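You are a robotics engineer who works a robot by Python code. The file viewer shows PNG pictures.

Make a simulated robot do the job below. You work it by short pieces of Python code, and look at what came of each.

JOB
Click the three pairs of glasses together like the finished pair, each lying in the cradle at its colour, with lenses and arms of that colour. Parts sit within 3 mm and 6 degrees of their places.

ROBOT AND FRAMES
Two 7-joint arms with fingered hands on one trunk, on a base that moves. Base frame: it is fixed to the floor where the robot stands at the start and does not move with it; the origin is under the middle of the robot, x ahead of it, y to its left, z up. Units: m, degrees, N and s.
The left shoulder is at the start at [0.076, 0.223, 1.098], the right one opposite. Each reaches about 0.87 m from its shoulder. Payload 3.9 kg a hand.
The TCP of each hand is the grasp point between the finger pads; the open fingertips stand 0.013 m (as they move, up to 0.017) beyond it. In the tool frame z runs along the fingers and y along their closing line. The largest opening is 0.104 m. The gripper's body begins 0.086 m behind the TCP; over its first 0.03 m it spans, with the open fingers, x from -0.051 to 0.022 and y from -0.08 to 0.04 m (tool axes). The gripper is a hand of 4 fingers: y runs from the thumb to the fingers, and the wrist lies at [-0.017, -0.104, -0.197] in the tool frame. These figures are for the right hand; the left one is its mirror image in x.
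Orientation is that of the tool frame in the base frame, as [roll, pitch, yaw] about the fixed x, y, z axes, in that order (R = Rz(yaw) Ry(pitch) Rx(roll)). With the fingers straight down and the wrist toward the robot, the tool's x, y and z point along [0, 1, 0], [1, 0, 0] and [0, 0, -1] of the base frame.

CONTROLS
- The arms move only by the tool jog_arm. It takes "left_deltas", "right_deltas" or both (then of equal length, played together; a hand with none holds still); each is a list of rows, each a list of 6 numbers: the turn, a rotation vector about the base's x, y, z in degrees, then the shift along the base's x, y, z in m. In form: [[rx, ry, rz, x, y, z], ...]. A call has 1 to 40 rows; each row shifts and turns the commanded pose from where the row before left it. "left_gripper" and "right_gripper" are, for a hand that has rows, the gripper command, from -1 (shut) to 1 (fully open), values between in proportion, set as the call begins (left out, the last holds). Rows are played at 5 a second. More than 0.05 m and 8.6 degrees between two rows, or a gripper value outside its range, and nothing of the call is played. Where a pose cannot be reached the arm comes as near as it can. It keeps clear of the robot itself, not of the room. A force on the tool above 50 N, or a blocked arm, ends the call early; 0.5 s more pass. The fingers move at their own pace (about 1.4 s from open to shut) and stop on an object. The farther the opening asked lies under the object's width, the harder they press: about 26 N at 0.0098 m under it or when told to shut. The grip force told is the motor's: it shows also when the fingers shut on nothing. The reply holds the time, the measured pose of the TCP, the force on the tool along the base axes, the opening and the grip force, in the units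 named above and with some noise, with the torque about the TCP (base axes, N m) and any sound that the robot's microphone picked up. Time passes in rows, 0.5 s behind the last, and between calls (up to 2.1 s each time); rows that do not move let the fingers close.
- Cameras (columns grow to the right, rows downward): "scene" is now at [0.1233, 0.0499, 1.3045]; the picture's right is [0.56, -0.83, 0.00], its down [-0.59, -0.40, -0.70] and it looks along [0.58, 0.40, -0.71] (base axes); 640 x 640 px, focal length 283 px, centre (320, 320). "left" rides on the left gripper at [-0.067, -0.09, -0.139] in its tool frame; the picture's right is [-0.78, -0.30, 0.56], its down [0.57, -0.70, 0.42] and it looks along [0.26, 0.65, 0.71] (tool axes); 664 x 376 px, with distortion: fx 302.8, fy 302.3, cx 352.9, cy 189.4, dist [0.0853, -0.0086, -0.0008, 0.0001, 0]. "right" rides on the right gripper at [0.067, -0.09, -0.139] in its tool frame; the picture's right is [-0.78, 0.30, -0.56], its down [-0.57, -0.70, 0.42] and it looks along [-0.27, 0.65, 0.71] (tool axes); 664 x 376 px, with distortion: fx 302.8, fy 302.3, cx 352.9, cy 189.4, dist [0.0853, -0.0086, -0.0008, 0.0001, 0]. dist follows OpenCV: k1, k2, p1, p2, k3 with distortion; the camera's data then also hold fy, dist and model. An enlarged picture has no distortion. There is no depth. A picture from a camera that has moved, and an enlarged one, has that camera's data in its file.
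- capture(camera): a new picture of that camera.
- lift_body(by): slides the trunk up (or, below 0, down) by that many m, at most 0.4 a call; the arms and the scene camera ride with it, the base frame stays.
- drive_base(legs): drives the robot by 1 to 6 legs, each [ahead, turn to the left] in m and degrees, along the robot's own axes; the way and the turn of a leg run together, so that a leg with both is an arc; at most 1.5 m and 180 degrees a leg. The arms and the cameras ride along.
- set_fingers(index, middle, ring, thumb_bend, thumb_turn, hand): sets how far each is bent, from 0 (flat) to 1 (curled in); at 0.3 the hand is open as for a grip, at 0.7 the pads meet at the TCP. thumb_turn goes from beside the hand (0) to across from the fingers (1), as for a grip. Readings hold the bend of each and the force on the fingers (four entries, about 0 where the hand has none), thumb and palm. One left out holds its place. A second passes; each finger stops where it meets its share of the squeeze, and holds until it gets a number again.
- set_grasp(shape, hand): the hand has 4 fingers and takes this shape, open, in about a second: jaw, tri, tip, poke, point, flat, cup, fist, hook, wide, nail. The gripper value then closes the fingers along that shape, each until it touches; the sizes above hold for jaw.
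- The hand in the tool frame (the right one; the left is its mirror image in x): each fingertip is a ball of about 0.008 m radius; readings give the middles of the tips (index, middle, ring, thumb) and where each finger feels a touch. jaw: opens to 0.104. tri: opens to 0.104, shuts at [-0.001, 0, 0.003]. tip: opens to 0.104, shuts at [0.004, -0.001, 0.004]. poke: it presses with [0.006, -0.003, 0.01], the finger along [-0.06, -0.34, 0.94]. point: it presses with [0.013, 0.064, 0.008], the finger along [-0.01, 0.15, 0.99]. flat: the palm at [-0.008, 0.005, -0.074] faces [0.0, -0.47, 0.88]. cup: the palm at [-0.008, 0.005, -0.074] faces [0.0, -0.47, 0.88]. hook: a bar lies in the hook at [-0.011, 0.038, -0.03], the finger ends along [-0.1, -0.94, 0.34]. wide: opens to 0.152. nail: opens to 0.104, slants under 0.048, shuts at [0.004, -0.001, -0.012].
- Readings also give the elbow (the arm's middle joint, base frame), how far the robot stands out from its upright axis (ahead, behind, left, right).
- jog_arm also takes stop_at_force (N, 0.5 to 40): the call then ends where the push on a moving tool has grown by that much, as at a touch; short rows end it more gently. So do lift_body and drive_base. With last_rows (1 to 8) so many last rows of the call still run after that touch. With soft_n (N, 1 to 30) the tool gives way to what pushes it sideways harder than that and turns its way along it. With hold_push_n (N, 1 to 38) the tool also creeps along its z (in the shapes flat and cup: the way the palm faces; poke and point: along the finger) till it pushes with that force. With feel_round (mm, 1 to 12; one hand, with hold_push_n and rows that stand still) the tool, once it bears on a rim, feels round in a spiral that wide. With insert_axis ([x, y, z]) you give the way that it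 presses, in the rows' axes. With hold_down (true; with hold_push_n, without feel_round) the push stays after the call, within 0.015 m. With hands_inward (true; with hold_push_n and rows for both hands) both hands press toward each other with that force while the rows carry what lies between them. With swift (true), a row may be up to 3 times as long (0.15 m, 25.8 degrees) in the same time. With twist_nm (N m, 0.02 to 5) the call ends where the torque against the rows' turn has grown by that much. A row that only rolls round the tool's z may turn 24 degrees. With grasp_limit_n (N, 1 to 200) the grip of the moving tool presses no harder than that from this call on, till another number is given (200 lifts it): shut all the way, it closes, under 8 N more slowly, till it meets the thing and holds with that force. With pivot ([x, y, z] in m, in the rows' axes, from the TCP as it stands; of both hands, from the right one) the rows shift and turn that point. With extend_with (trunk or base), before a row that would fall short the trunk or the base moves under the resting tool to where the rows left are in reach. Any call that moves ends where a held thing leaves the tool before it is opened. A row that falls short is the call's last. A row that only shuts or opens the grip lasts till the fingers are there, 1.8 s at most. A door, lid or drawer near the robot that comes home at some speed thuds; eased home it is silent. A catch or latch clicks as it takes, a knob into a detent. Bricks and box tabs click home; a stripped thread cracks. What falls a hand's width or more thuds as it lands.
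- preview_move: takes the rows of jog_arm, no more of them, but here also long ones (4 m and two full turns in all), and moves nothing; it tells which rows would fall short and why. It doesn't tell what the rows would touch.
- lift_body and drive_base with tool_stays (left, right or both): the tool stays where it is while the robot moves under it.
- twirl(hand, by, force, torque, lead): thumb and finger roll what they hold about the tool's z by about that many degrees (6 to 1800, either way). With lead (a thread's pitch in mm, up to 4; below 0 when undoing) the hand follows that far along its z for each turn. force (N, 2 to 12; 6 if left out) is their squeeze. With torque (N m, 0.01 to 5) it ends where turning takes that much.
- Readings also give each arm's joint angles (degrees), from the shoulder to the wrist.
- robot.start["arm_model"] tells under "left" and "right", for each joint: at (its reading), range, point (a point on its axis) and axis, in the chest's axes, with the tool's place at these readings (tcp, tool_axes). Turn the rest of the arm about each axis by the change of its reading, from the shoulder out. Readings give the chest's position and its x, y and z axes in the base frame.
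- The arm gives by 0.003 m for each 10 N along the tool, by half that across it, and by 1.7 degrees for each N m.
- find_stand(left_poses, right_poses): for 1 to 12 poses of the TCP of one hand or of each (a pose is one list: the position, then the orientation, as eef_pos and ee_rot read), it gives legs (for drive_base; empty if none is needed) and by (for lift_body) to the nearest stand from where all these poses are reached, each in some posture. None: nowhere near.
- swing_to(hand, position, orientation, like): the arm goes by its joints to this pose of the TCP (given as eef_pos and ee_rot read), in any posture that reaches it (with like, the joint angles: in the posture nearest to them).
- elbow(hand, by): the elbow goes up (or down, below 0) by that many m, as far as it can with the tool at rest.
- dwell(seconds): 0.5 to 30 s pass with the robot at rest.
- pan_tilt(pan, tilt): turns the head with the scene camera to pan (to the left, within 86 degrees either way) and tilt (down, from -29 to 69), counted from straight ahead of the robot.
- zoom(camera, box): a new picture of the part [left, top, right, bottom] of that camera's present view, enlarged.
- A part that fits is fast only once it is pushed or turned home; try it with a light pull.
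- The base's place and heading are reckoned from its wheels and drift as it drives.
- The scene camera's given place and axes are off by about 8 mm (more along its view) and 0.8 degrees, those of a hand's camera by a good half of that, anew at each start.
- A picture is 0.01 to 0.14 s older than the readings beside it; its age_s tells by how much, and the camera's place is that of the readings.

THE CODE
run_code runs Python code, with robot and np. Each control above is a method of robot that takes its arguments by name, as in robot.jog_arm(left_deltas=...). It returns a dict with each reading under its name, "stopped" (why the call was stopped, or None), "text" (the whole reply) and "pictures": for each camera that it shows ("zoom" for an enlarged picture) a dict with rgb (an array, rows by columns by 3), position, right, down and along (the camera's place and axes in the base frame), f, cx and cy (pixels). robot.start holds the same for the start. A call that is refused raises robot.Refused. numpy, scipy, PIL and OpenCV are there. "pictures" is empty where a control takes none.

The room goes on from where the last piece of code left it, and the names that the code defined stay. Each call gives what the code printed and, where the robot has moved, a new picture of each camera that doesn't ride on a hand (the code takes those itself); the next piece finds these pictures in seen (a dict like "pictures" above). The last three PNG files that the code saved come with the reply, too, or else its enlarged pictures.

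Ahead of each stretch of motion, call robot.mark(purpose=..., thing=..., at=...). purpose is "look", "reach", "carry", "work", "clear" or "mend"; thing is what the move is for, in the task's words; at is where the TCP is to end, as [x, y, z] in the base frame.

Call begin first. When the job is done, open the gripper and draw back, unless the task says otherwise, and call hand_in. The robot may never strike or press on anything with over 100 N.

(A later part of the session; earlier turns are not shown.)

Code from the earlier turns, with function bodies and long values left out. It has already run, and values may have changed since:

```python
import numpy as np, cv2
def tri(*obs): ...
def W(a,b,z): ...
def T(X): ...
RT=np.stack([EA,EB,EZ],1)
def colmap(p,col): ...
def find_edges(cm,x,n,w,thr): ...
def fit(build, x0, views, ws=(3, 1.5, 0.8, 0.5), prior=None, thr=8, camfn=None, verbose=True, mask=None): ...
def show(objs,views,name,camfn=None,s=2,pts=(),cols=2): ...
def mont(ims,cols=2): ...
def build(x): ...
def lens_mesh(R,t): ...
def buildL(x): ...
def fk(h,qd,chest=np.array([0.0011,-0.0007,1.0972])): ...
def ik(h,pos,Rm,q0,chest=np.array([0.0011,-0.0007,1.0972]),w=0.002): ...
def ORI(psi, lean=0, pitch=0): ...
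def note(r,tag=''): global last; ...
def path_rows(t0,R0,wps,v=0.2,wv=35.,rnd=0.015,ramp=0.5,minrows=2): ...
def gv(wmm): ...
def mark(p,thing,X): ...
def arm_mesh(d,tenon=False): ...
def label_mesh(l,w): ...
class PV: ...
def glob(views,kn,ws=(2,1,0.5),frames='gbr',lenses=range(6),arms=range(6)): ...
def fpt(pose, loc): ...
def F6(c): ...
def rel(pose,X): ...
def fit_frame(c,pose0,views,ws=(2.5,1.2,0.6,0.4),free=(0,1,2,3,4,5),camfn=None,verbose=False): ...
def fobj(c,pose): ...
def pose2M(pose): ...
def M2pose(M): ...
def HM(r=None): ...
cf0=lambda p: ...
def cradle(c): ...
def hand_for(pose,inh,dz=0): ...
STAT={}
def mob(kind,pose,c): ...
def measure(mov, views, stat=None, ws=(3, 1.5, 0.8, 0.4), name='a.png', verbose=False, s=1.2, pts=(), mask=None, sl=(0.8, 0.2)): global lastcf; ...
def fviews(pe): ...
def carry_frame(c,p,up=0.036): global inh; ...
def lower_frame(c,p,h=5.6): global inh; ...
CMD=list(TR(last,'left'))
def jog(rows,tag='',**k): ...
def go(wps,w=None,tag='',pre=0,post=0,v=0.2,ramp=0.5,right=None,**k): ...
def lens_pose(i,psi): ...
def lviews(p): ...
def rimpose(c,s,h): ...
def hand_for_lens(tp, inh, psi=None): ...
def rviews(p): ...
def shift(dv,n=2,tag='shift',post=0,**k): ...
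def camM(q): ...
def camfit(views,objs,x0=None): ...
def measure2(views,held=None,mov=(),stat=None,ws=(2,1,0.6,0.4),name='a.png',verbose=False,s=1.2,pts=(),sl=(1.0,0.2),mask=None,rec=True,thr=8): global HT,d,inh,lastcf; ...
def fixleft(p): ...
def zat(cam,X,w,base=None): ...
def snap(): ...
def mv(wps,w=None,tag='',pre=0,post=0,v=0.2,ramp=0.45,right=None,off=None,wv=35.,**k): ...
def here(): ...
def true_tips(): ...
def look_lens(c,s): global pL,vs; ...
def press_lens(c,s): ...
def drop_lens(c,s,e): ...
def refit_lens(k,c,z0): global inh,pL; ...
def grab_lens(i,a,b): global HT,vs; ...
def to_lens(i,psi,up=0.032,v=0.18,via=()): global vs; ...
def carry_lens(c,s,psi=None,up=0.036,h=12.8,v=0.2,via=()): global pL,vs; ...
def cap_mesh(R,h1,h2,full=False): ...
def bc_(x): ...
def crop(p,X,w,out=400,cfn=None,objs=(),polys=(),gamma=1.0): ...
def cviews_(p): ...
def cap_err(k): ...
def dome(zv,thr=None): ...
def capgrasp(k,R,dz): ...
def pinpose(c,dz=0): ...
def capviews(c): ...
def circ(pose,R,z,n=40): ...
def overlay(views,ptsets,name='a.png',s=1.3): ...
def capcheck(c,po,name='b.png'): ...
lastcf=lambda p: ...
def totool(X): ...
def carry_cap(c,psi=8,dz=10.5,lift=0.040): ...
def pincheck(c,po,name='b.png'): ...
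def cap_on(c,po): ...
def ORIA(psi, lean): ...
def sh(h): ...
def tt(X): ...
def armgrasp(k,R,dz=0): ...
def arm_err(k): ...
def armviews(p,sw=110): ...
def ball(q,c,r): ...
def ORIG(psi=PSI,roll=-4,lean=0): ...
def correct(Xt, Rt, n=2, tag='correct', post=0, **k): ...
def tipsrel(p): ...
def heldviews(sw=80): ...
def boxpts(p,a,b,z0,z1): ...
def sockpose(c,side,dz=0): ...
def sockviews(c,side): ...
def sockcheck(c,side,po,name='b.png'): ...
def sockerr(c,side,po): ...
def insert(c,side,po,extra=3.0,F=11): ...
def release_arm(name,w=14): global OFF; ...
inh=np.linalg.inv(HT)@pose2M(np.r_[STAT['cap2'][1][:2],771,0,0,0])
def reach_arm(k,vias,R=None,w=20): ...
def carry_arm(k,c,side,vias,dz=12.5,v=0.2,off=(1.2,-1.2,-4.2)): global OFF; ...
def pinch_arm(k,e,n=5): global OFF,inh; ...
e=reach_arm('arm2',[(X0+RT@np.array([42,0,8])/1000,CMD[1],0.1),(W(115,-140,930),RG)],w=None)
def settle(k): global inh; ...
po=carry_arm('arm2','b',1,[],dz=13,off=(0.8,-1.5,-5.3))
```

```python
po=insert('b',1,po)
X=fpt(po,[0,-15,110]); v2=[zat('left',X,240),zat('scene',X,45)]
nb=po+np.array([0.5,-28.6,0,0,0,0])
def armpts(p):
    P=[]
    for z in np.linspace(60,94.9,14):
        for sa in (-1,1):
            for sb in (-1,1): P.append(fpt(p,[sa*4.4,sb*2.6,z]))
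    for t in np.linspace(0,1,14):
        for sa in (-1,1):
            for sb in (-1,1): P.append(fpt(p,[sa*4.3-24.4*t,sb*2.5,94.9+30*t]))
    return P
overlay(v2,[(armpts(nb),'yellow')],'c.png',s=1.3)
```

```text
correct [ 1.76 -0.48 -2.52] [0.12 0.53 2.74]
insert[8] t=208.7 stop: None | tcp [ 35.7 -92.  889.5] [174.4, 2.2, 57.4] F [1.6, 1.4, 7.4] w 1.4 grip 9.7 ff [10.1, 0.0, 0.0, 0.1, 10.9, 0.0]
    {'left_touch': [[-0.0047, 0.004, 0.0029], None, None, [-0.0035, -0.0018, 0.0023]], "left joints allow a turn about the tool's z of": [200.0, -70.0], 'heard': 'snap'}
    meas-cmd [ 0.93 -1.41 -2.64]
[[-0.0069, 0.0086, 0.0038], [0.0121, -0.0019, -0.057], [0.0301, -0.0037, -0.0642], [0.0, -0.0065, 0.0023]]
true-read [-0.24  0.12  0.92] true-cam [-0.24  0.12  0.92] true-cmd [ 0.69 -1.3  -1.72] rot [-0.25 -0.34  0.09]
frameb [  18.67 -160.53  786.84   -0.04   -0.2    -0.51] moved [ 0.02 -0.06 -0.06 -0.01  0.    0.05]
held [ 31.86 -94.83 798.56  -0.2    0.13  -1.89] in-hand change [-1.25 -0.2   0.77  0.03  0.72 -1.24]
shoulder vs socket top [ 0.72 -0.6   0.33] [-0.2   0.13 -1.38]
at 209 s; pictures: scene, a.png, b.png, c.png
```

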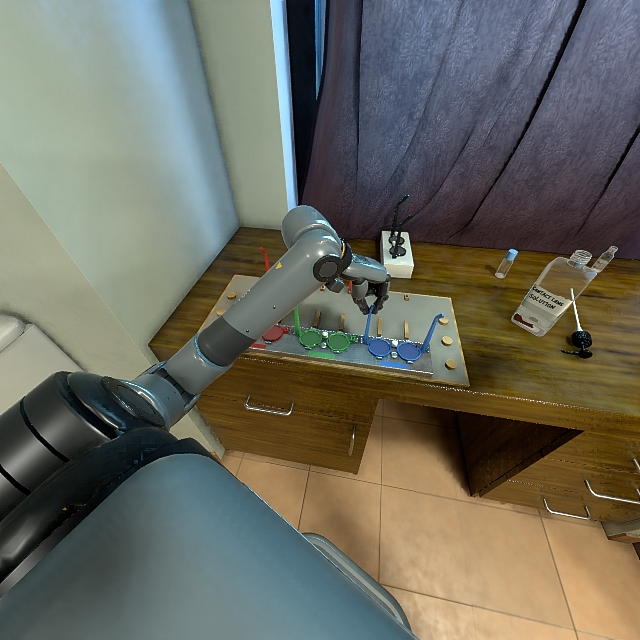

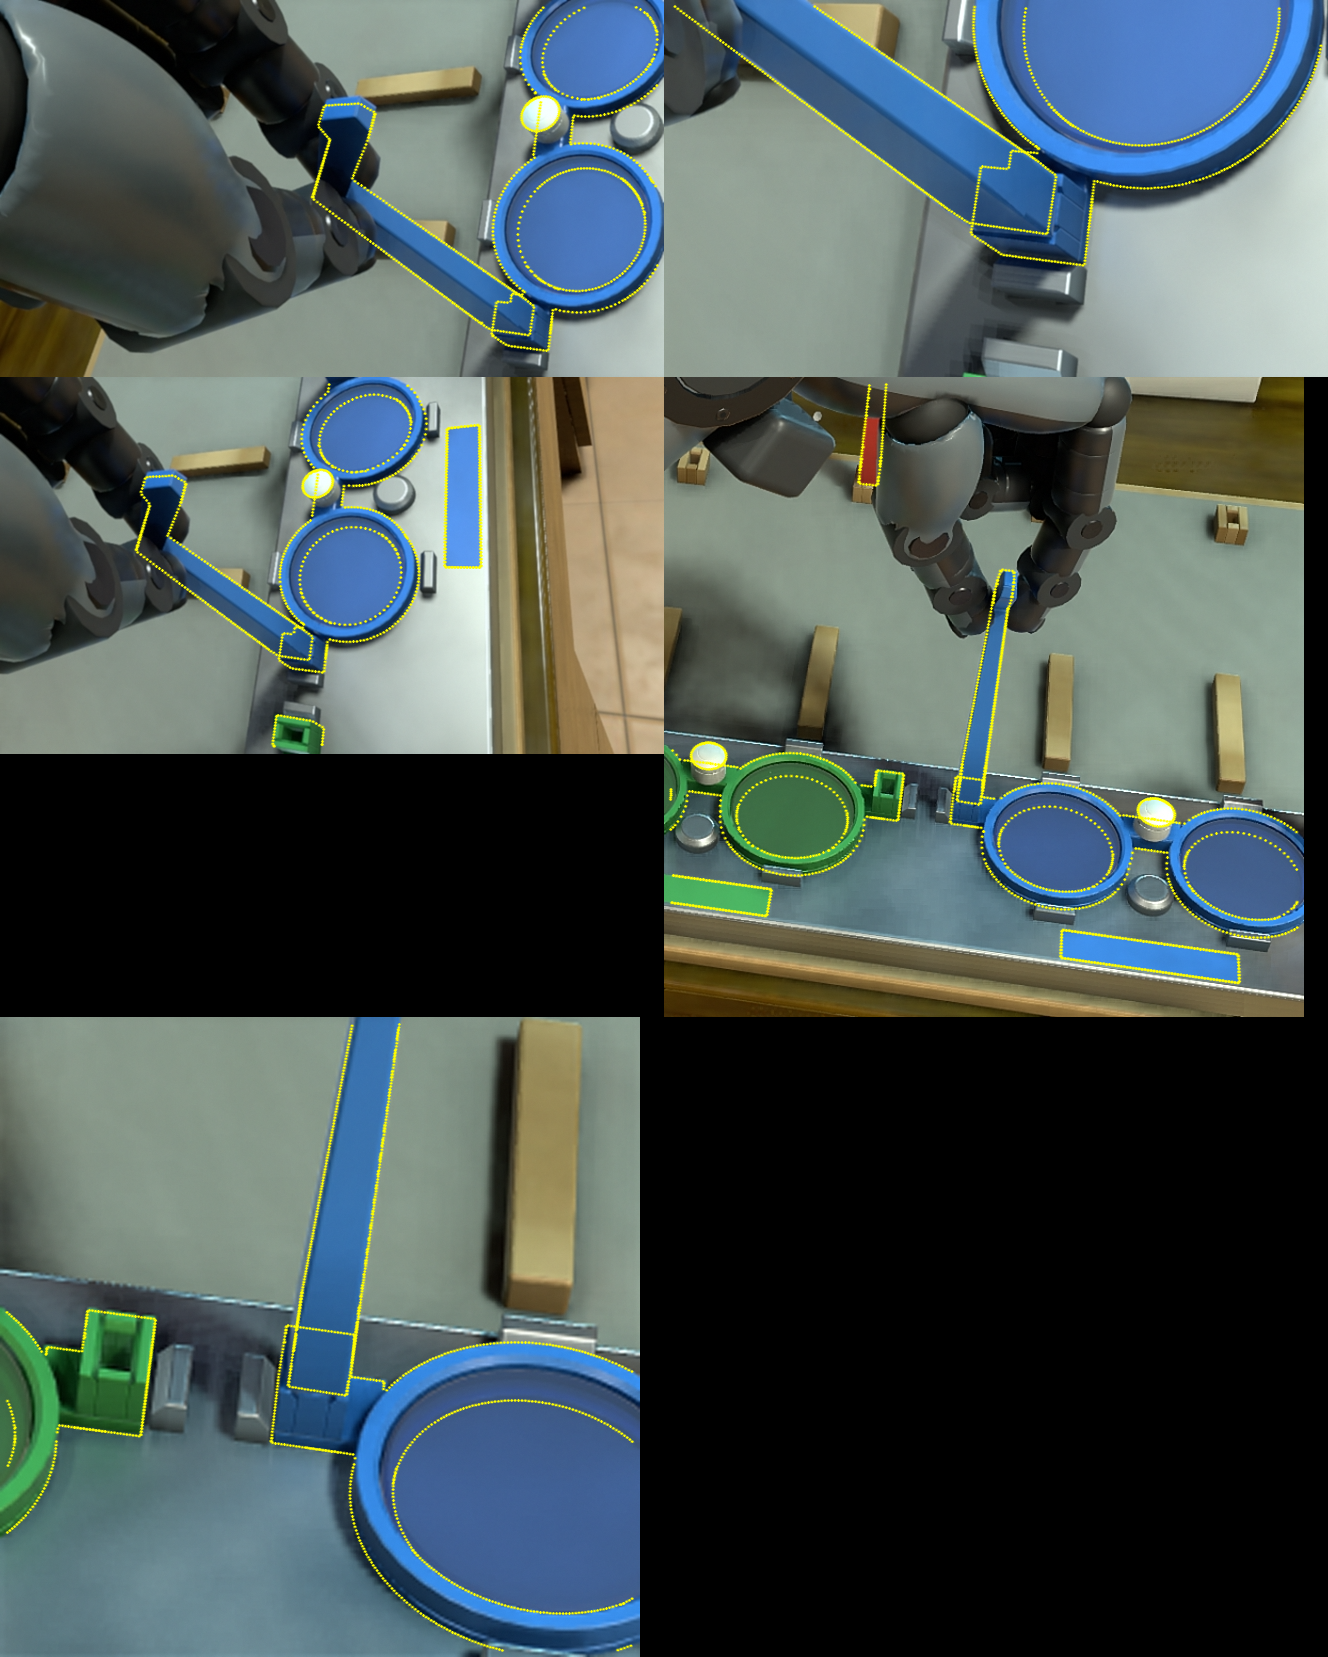

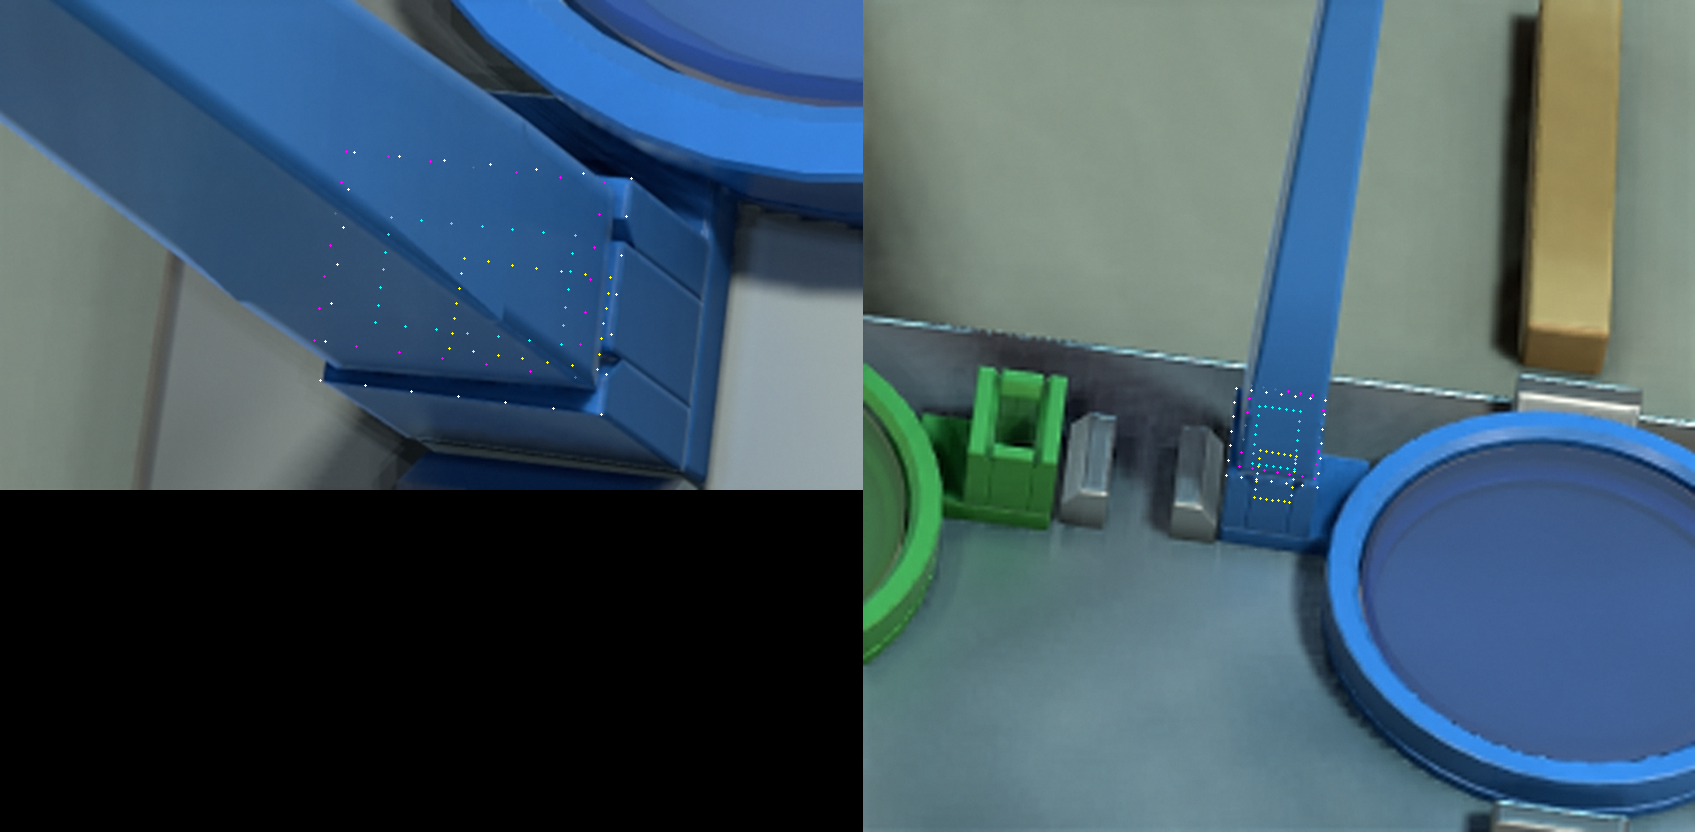

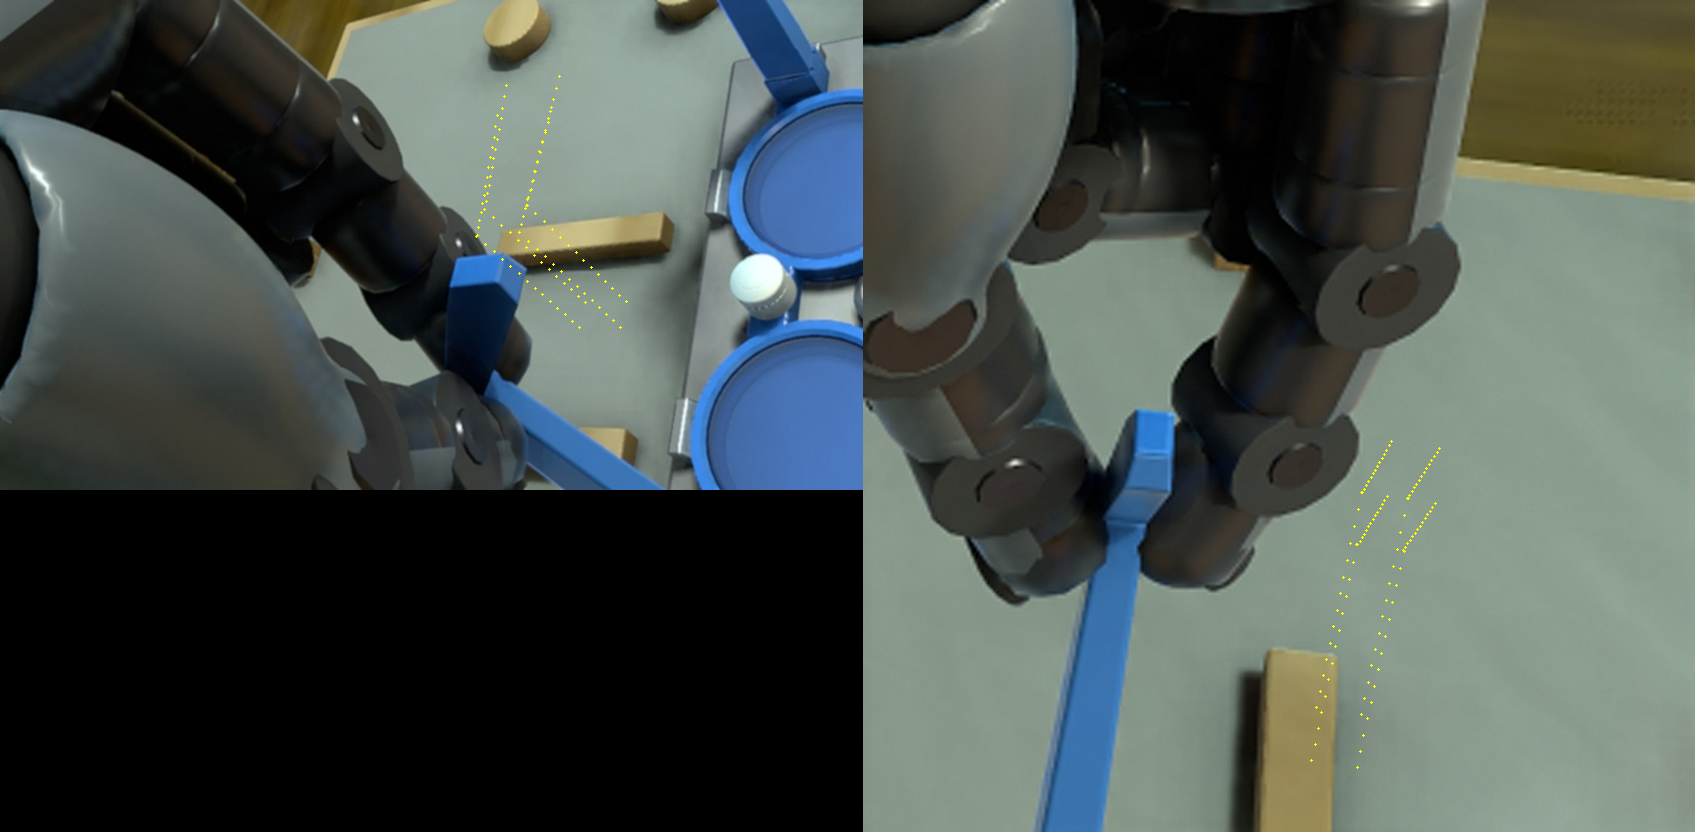

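```python
STAT['bL']=('arm',sockpose('b',1,0.8),'b')
qL,qS=lastcf(v2[0]),lastcf(v2[1]); sp=sockpose('b',1,0.8)
J={}
for nm,a,b in [('DIP',(458,243),(1296-863,465)),('PIP',(365,127),(1388-863,289))]:
    X,e_=tri((qL,a[0]/1.3,a[1]/1.3),(qS,b[0]/1.3,b[1]/1.3)); J[nm]=X; print(nm,np.round(rel(sp,X),1),e_,totool(X))
ax=HT[:3,0]; N=np.array([rel(sp,p) for p in armpts(sp+np.array([0,-28.5,0,0,0,0]))])
for op in (0,3,6,9):
    out=[]
    for nm,rr,k in (('DIP',8.3,0.85),('PIP',9.0,0.6)):
        P=[rel(sp,J[nm]+HT[:3,1]*op*k/1000+ax*s/1000+rr/1000*(np.cos(t)*HT[:3,1]+np.sin(t)*HT[:3,2])) for s in (0,3,6,10) for t in np.linspace(0,6.28,36)]
        out.append(np.min(np.linalg.norm(np.array(P)[:,None]-N[None],axis=2)))
    print('index opened by',op,np.round(out,1))
```

```text
DIP [ -0.8 -18.2 104.7] [0.8, 0.8] [-16.   15.5 -11.2]
PIP [  1.4 -24.1 128.8] [0.2, 0.2] [-18.5  24.  -34.5]
index opened by 0 [ 2.9 12.8]
index opened by 3 [ 1.9 13.3]
index opened by 6 [ 1.2 13.9]
index opened by 9 [ 1.2 14.7]
at 209 s; pictures: none, as the robot has not moved
```

```python
RL=ORIG(59,-4,10); print(np.round(RT.T@RL[:,2],3))
HP=94.0; PP=np.array([-0.0030,-0.0012,0.003])
X0=release_arm('blue arm',w=20)
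OFF=np.array([-0.4,-1.6,-5.3]); X0=CMD[0]+RT@OFF/1000
e=reach_arm('arm1',[(X0+RT@np.array([42,0,8])/1000,CMD[1],0.1),(W(120,-15,930),ORIG(59,-4,3))],R=RL,w=None)
```

```text
[-0.173 -0.07  -0.982]
open[2] t=209.6 stop: None | tcp [ 35.5 -91.4 888.8] [174.6, 2.3, 57.3] F [-0.1, 0.7, -0.1] w 6.9 grip 0.0 ff [0.0, 0.0, 0.0, 0.1, 0.1, 0.0]
    {"left joints allow a turn about the tool's z of": [200.0, -70.0]}
    meas-cmd [ 0.77 -0.79 -5.34]
[[-0.0075, 0.0122, 0.004], [0.0105, -0.0028, -0.0566], [0.0301, -0.0037, -0.0642], [0.0009, -0.0106, 0.0028]]
to arm1[15] t=213.0 stop: None | tcp [230.7 120.7 874.8] [-178.2, 10.6, 55.8] F [-0.8, -0.4, -0.4] w 21.3 grip 0.1 ff [0.0, 0.0, 0.0, 0.0, 0.0, 0.0]
    {"left joints allow a turn about the tool's z of": [20.0, -130.0]}
    meas-cmd [ 0.69 -2.77 -6.4 ]
    read-target [ 1.09 -1.17 -1.1 ] elbow [-124.  213. 1000.] chest z 1.0973 [41.8, 51.5, 4.0, 58.2, 72.5, -92.7, -39.6]
[[-0.0079, 0.0166, 0.0042], [0.011, -0.0026, -0.0461], [0.0292, -0.0067, -0.0536], [0.0008, -0.0188, 0.0031]]
true-read [-1.03  0.49  1.41] true-cam [-1.03  0.49  1.41] true-cmd [-0.34 -2.28 -4.99] rot [-0.09 -0.04 -0.05]
arm1 [225.48 121.21 779.41   0.01   0.4    0.63] moved [ 0.03  0.04 -0.13  0.02  0.07 -0.2 ]
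err [-0.0865 -0.6802  0.4353]
at 213 s; pictures: scene, a.png
```

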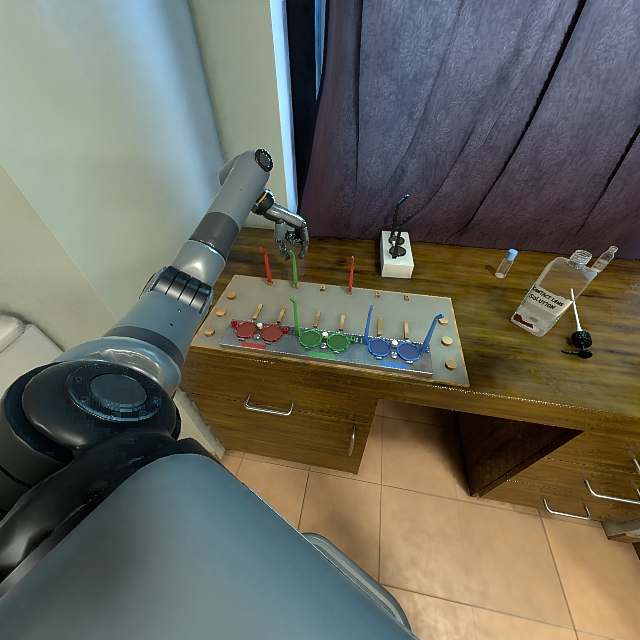

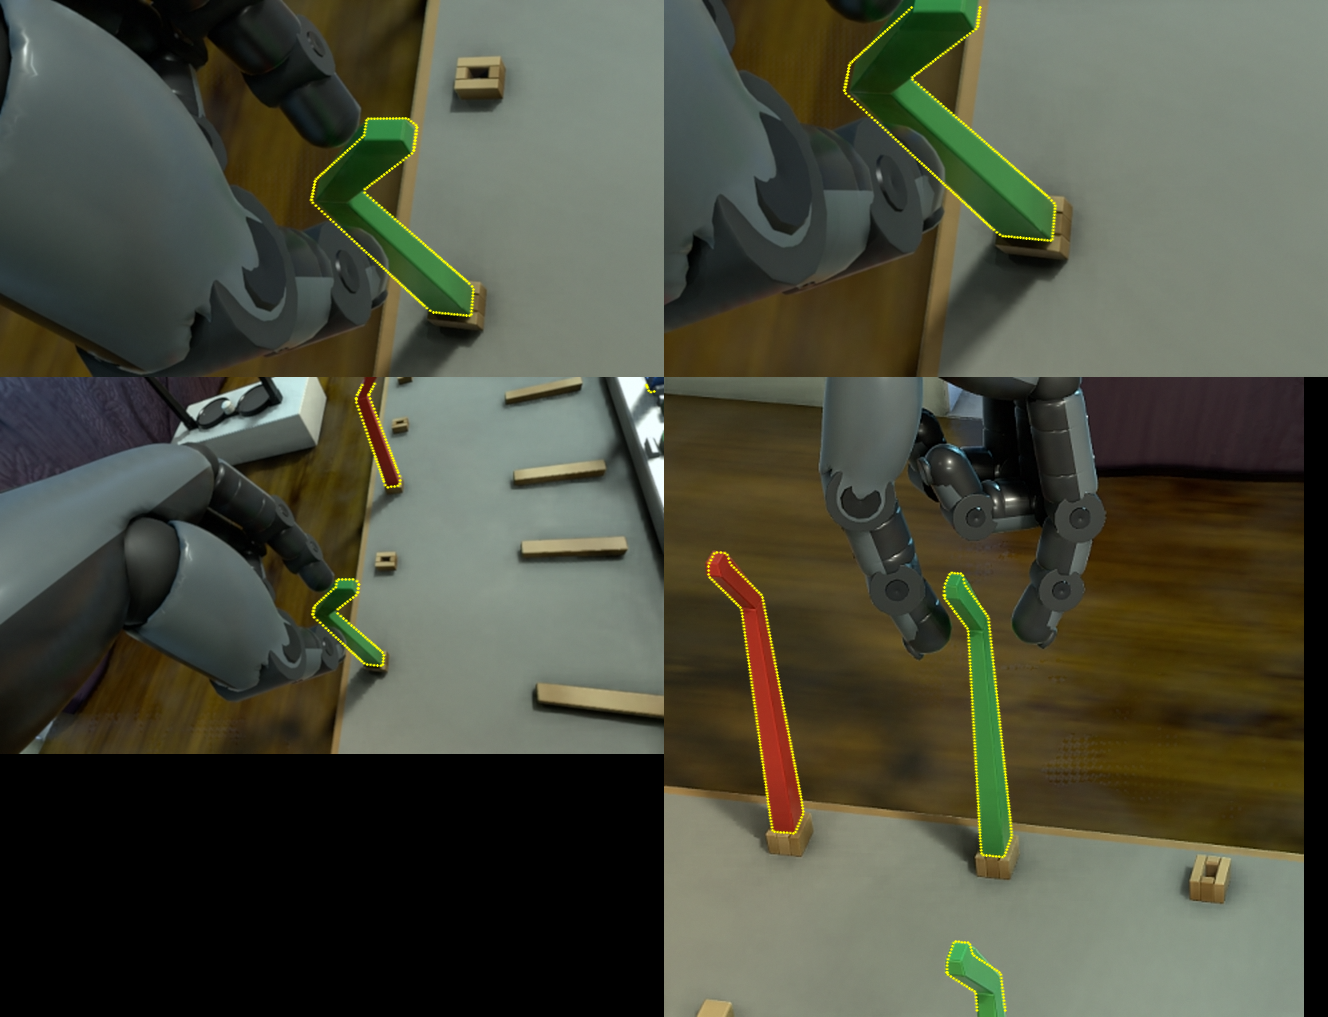

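```python
ok=pinch_arm('arm1',[0,0,0],1); print(ok)
```

```text
pinch[2] t=214.9 stop: None | tcp [230.6 120.8 875.1] [-178.2, 10.6, 55.8] F [-1.0, 0.6, 0.5] w 0.0 grip 9.8 ff [8.5, 0.0, 0.0, 0.1, 8.5, 0.0]
    {'left_mean force': [0.05, 0.22, -0.04], 'left_touch': [[-0.0042, 0.0009, 0.0043], None, None, [-0.0027, -0.0041, 0.0029]], "left joints allow a turn about the tool's z of": [20.0, -130.0]}
    meas-cmd [ 0.6  -2.73 -6.1 ]
[[-0.0067, 0.0057, 0.0036], [0.0104, -0.0041, -0.0521], [0.0305, -0.0077, -0.0599], [0.002, -0.0086, 0.0022]]
true-read [-0.73  0.62  1.1 ] true-cam [-0.73  0.62  1.1 ] true-cmd [-0.13 -2.11 -5.  ] rot [-0.06 -0.05  0.11]
arm1 [225.76 121.32 779.34   0.03   1.06  -5.1 ] moved [ 0.28  0.12 -0.07  0.01  0.66 -5.74]
tips [array([-0.1, -8.3, 94.4]), array([-1.5,  8.4, 94.6])]
True
at 215 s; pictures: scene, c.png
```

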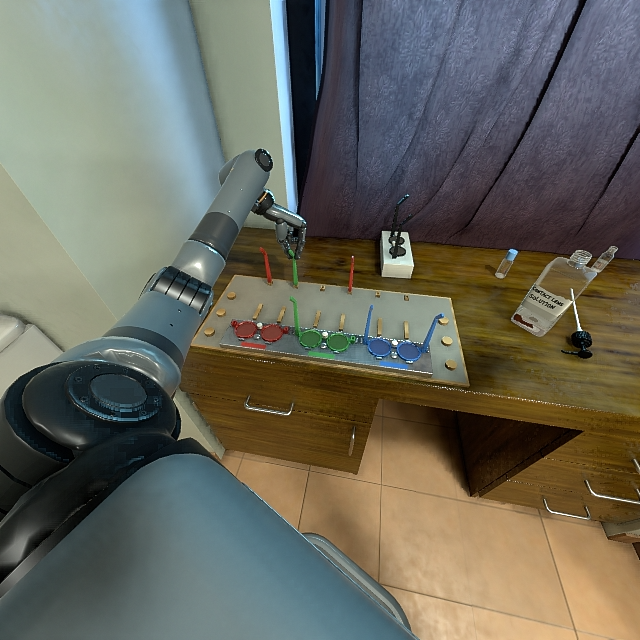

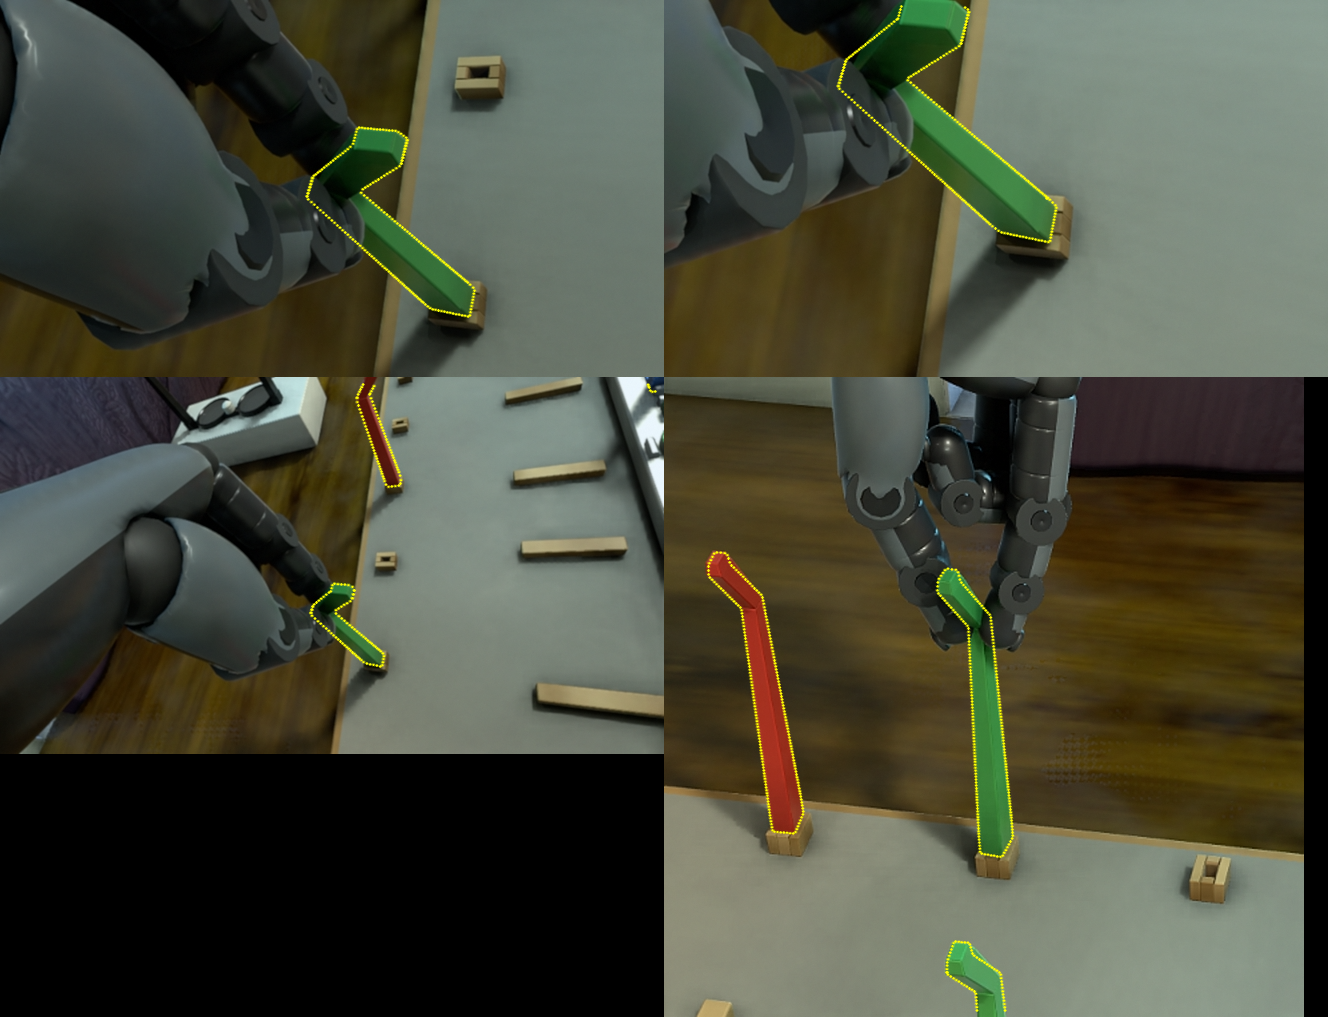

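```python
def settle(k,f=0.55):
    global inh
    p=STAT[k][1].copy(); p[5]*=f; inh=np.linalg.inv(HT)@pose2M(p)
settle('arm1'); Xh,Rh=hand_for(sockpose('g',-1,13),inh); t=T(Xh); print(t)
po=carry_arm('arm1','g',-1,[(t[0]+55,t[1]+8,t[2]+12)],dz=13,off=(0.3,-1.5,-4.8))
```

```text
[ 31.3072 -65.0681 908.1992]
arm over socket[14] t=218.0 stop: None | tcp [ 31.7 -64.4 907. ] [-179.1, 9.7, 58.4] F [0.3, 0.5, 0.2] w 0.0 grip 9.8 ff [10.1, 0.0, 0.0, 0.0, 10.3, 0.0]
    {'left_touch': [[-0.0044, 0.0013, 0.0041], None, None, [-0.0037, -0.0045, 0.0027]], "left joints allow a turn about the tool's z of": [190.0, -150.0]}
    meas-cmd [ 0.72 -0.79 -6.  ]
    read-target [ 0.42  0.71 -1.2 ] elbow [-203.  231.  897.] chest z 1.0973 [16.7, 40.6, 1.8, 124.4, 62.6, -93.9, 7.2]
[[-0.0067, 0.0057, 0.0036], [0.0112, -0.002, -0.0567], [0.0304, -0.0036, -0.065], [0.0003, -0.0092, 0.0032]]
true-read [-1.06 -0.71 -0.03] true-cam [-1.06 -0.71 -0.03] true-cmd [-0.34 -1.5  -6.03] rot [-0.23 -0.64 -0.2 ]
frameg [ 16.95   1.03 786.9    0.02  -0.17   0.35] moved [-0.06  0.04  0.03 -0.    0.    0.26]
held [ 28.84 -65.42 810.84  -0.06  -0.64   0.06] in-hand change [-0.56  0.36  0.81  0.17 -0.    0.17]
tenon end vs socket mouth [-0.32 -0.13  4.73] tilt,yaw [-0.06 -0.64 -0.29]
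at 218 s; pictures: scene, a.png, b.png
```

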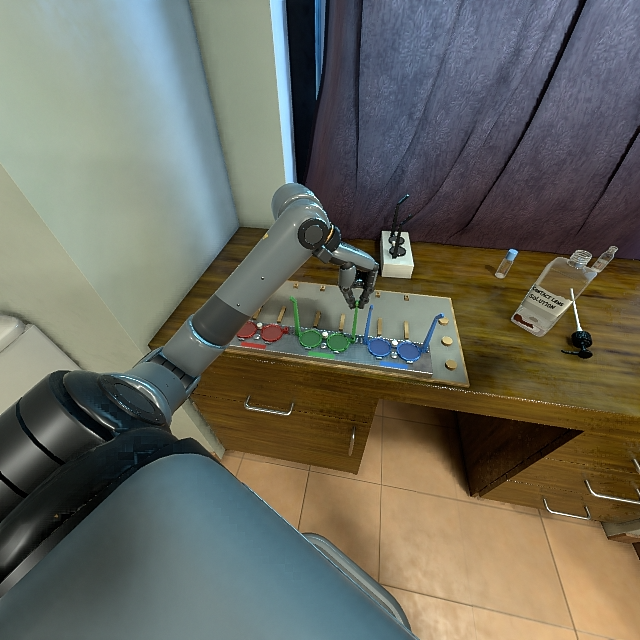

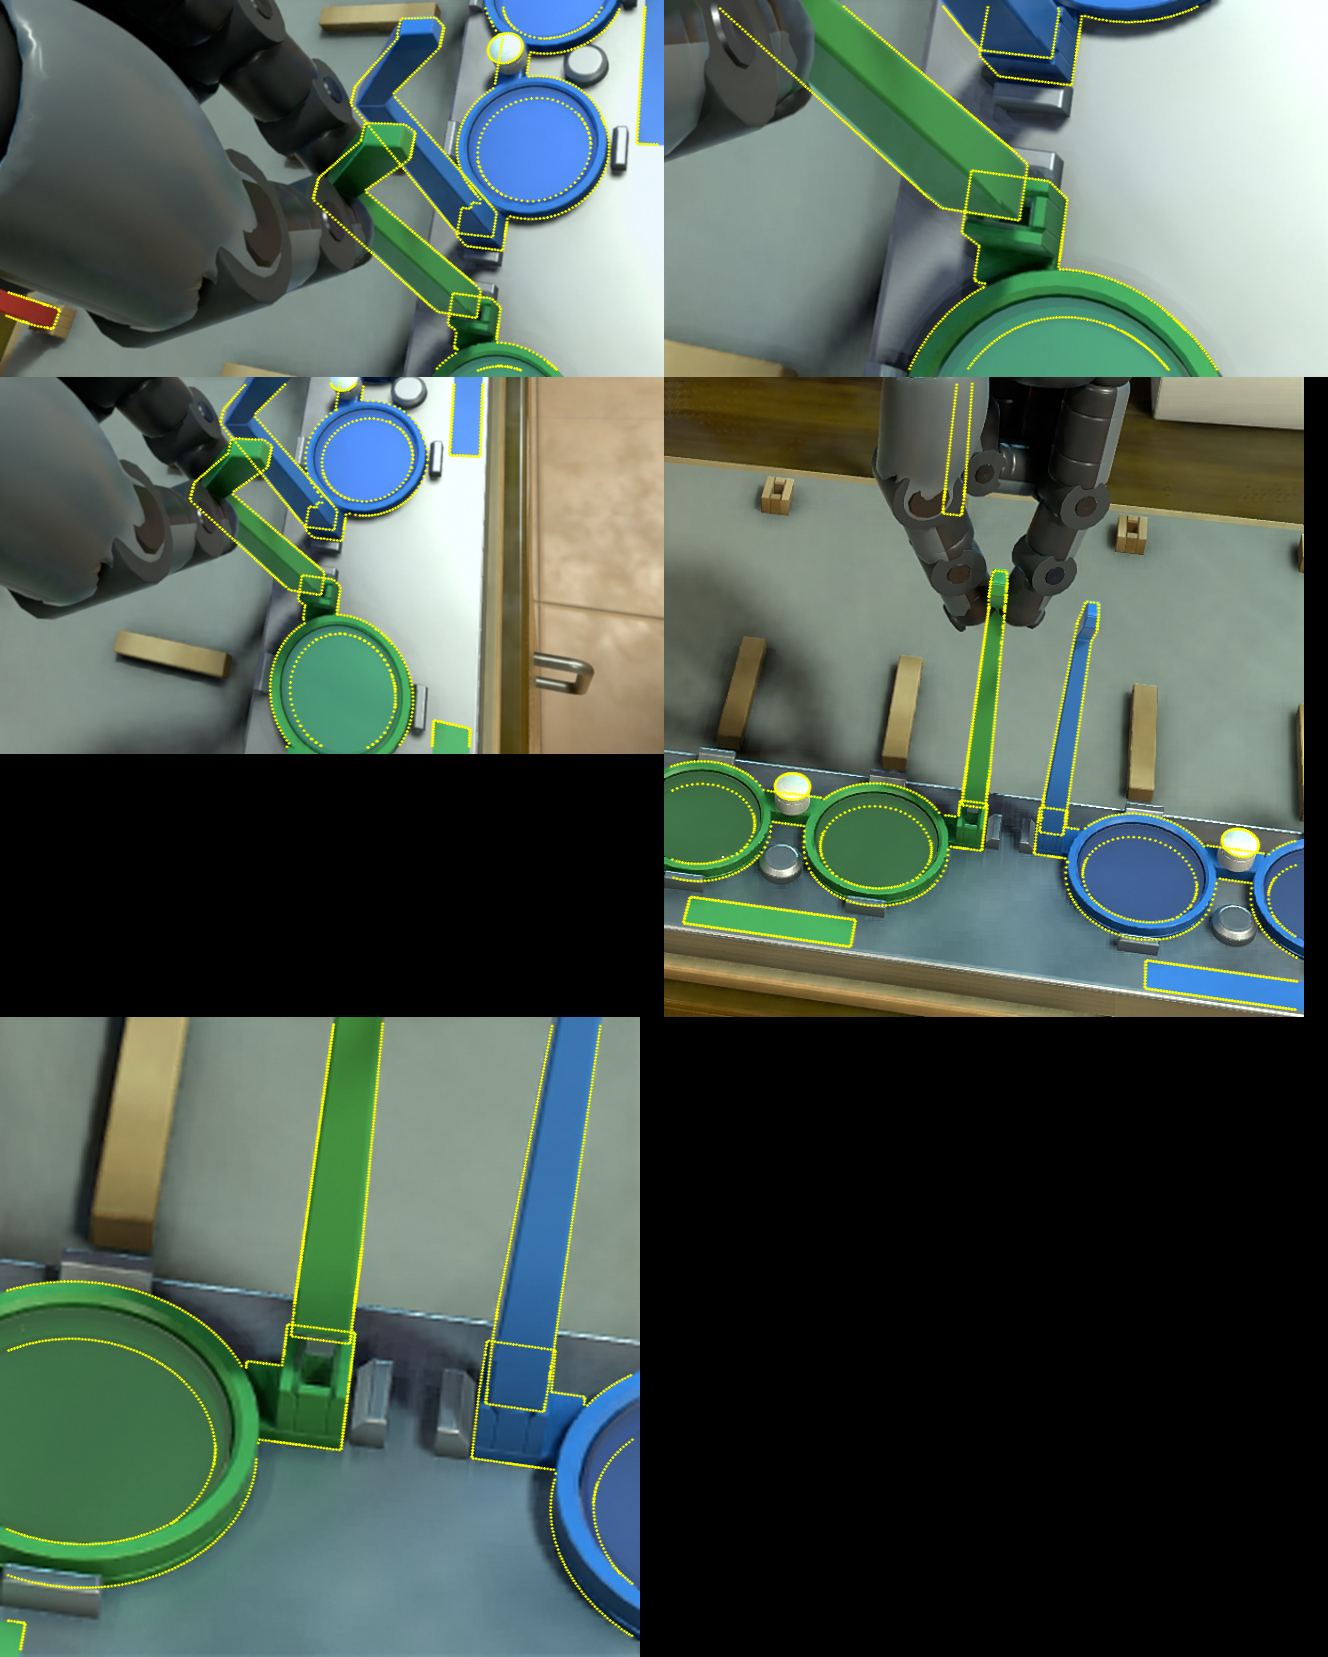

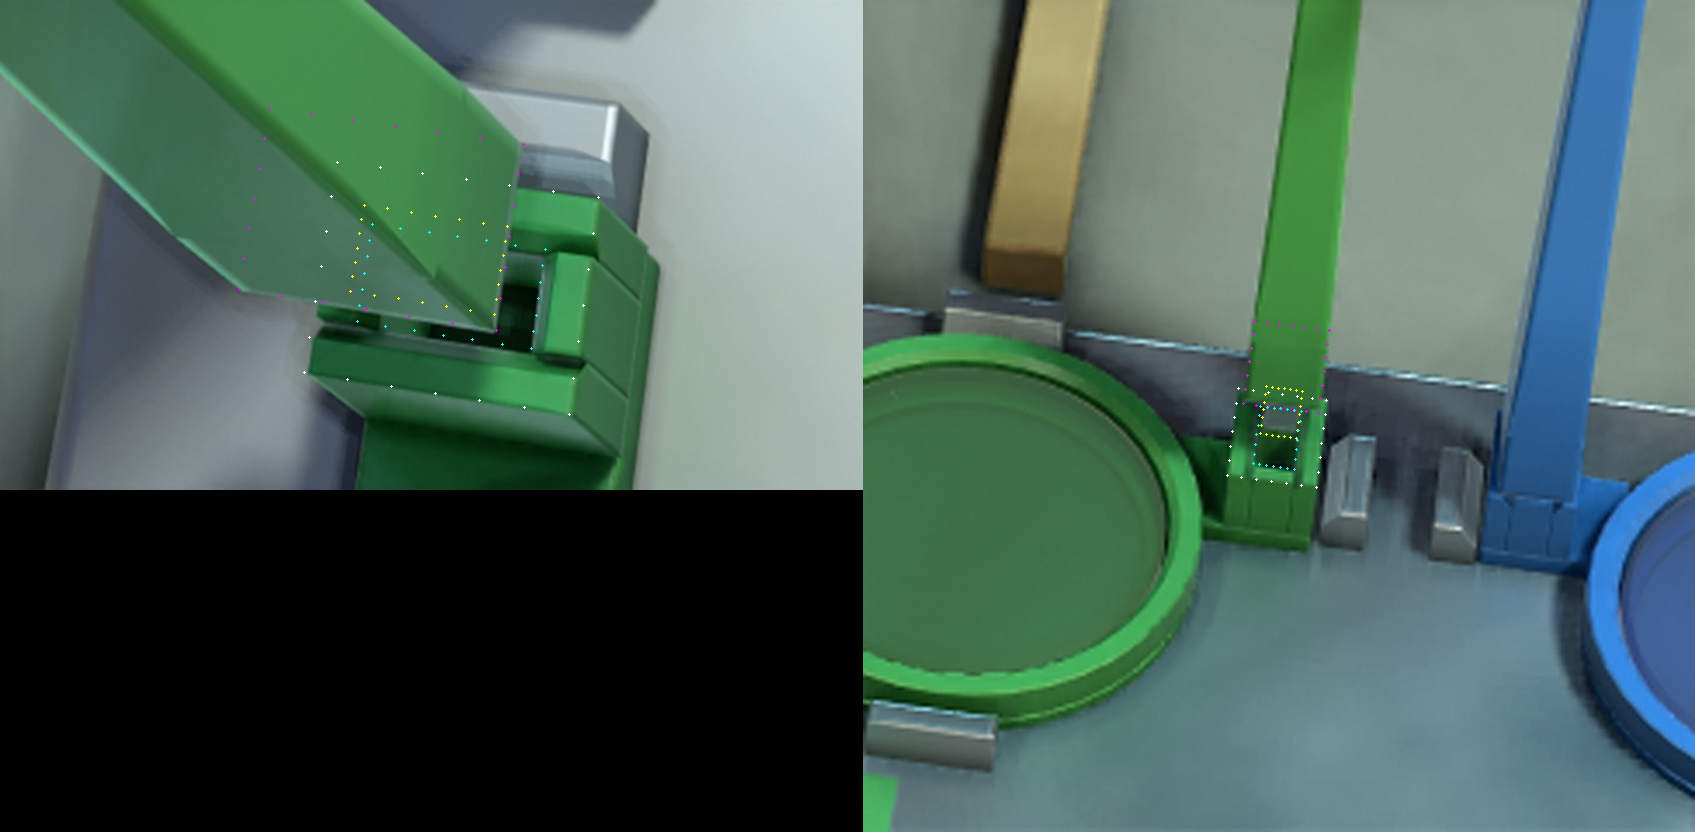

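```python
po=insert('g',-1,po,extra=3.3)
```

```text
correct [ 1.46  0.02 -2.26] [0.06 0.64 0.29]
insert[8] t=220.1 stop: stopped in row 8 (left hand): the force on the tool changed by as much as was asked; the commanded pose now lies on the row's line, as far along as the tool got | tcp [ 33.3 -65.4 901.7] [-178.7, 9.8, 59.0] F [0.3, -0.4, 2.7] w 0.4 grip 10.3 ff [11.4, 0.0, 0.0, 0.0, 11.5, 0.0]
    {'left_touch': [[-0.0046, 0.0013, 0.0038], None, None, [-0.0032, -0.0042, 0.0032]], "left joints allow a turn about the tool's z of": [190.0, -150.0], 'stopped in row 8 (left hand)': "the force on the tool changed by as much as was asked; the commanded pose now lies on the row's line, as far along as the tool got"}
    meas-cmd [ 0.87 -1.87  4.56]
[[-0.0073, 0.0054, 0.0036], [0.0112, -0.002, -0.0567], [0.0304, -0.0036, -0.065], [-0.0011, -0.0093, 0.0017]]
true-read [-0.18  0.71 -0.33] true-cam [-0.18  0.71 -0.33] true-cmd [-0.18  0.71 -0.33] rot [-0.34 -0.42 -0.1 ]
frameg [ 16.93   1.09 786.91   0.02  -0.17   0.37] moved [-0.01  0.05  0.01  0.   -0.    0.02]
held [ 29.8  -62.16 806.57   2.33   0.46  -1.11] in-hand change [-0.83  2.84  1.33  2.35  0.67 -1.55]
shoulder vs socket top [0.56 3.08 8.25] [ 2.33  0.46 -1.48]
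at 220 s; pictures: scene, a.png, b.png
```

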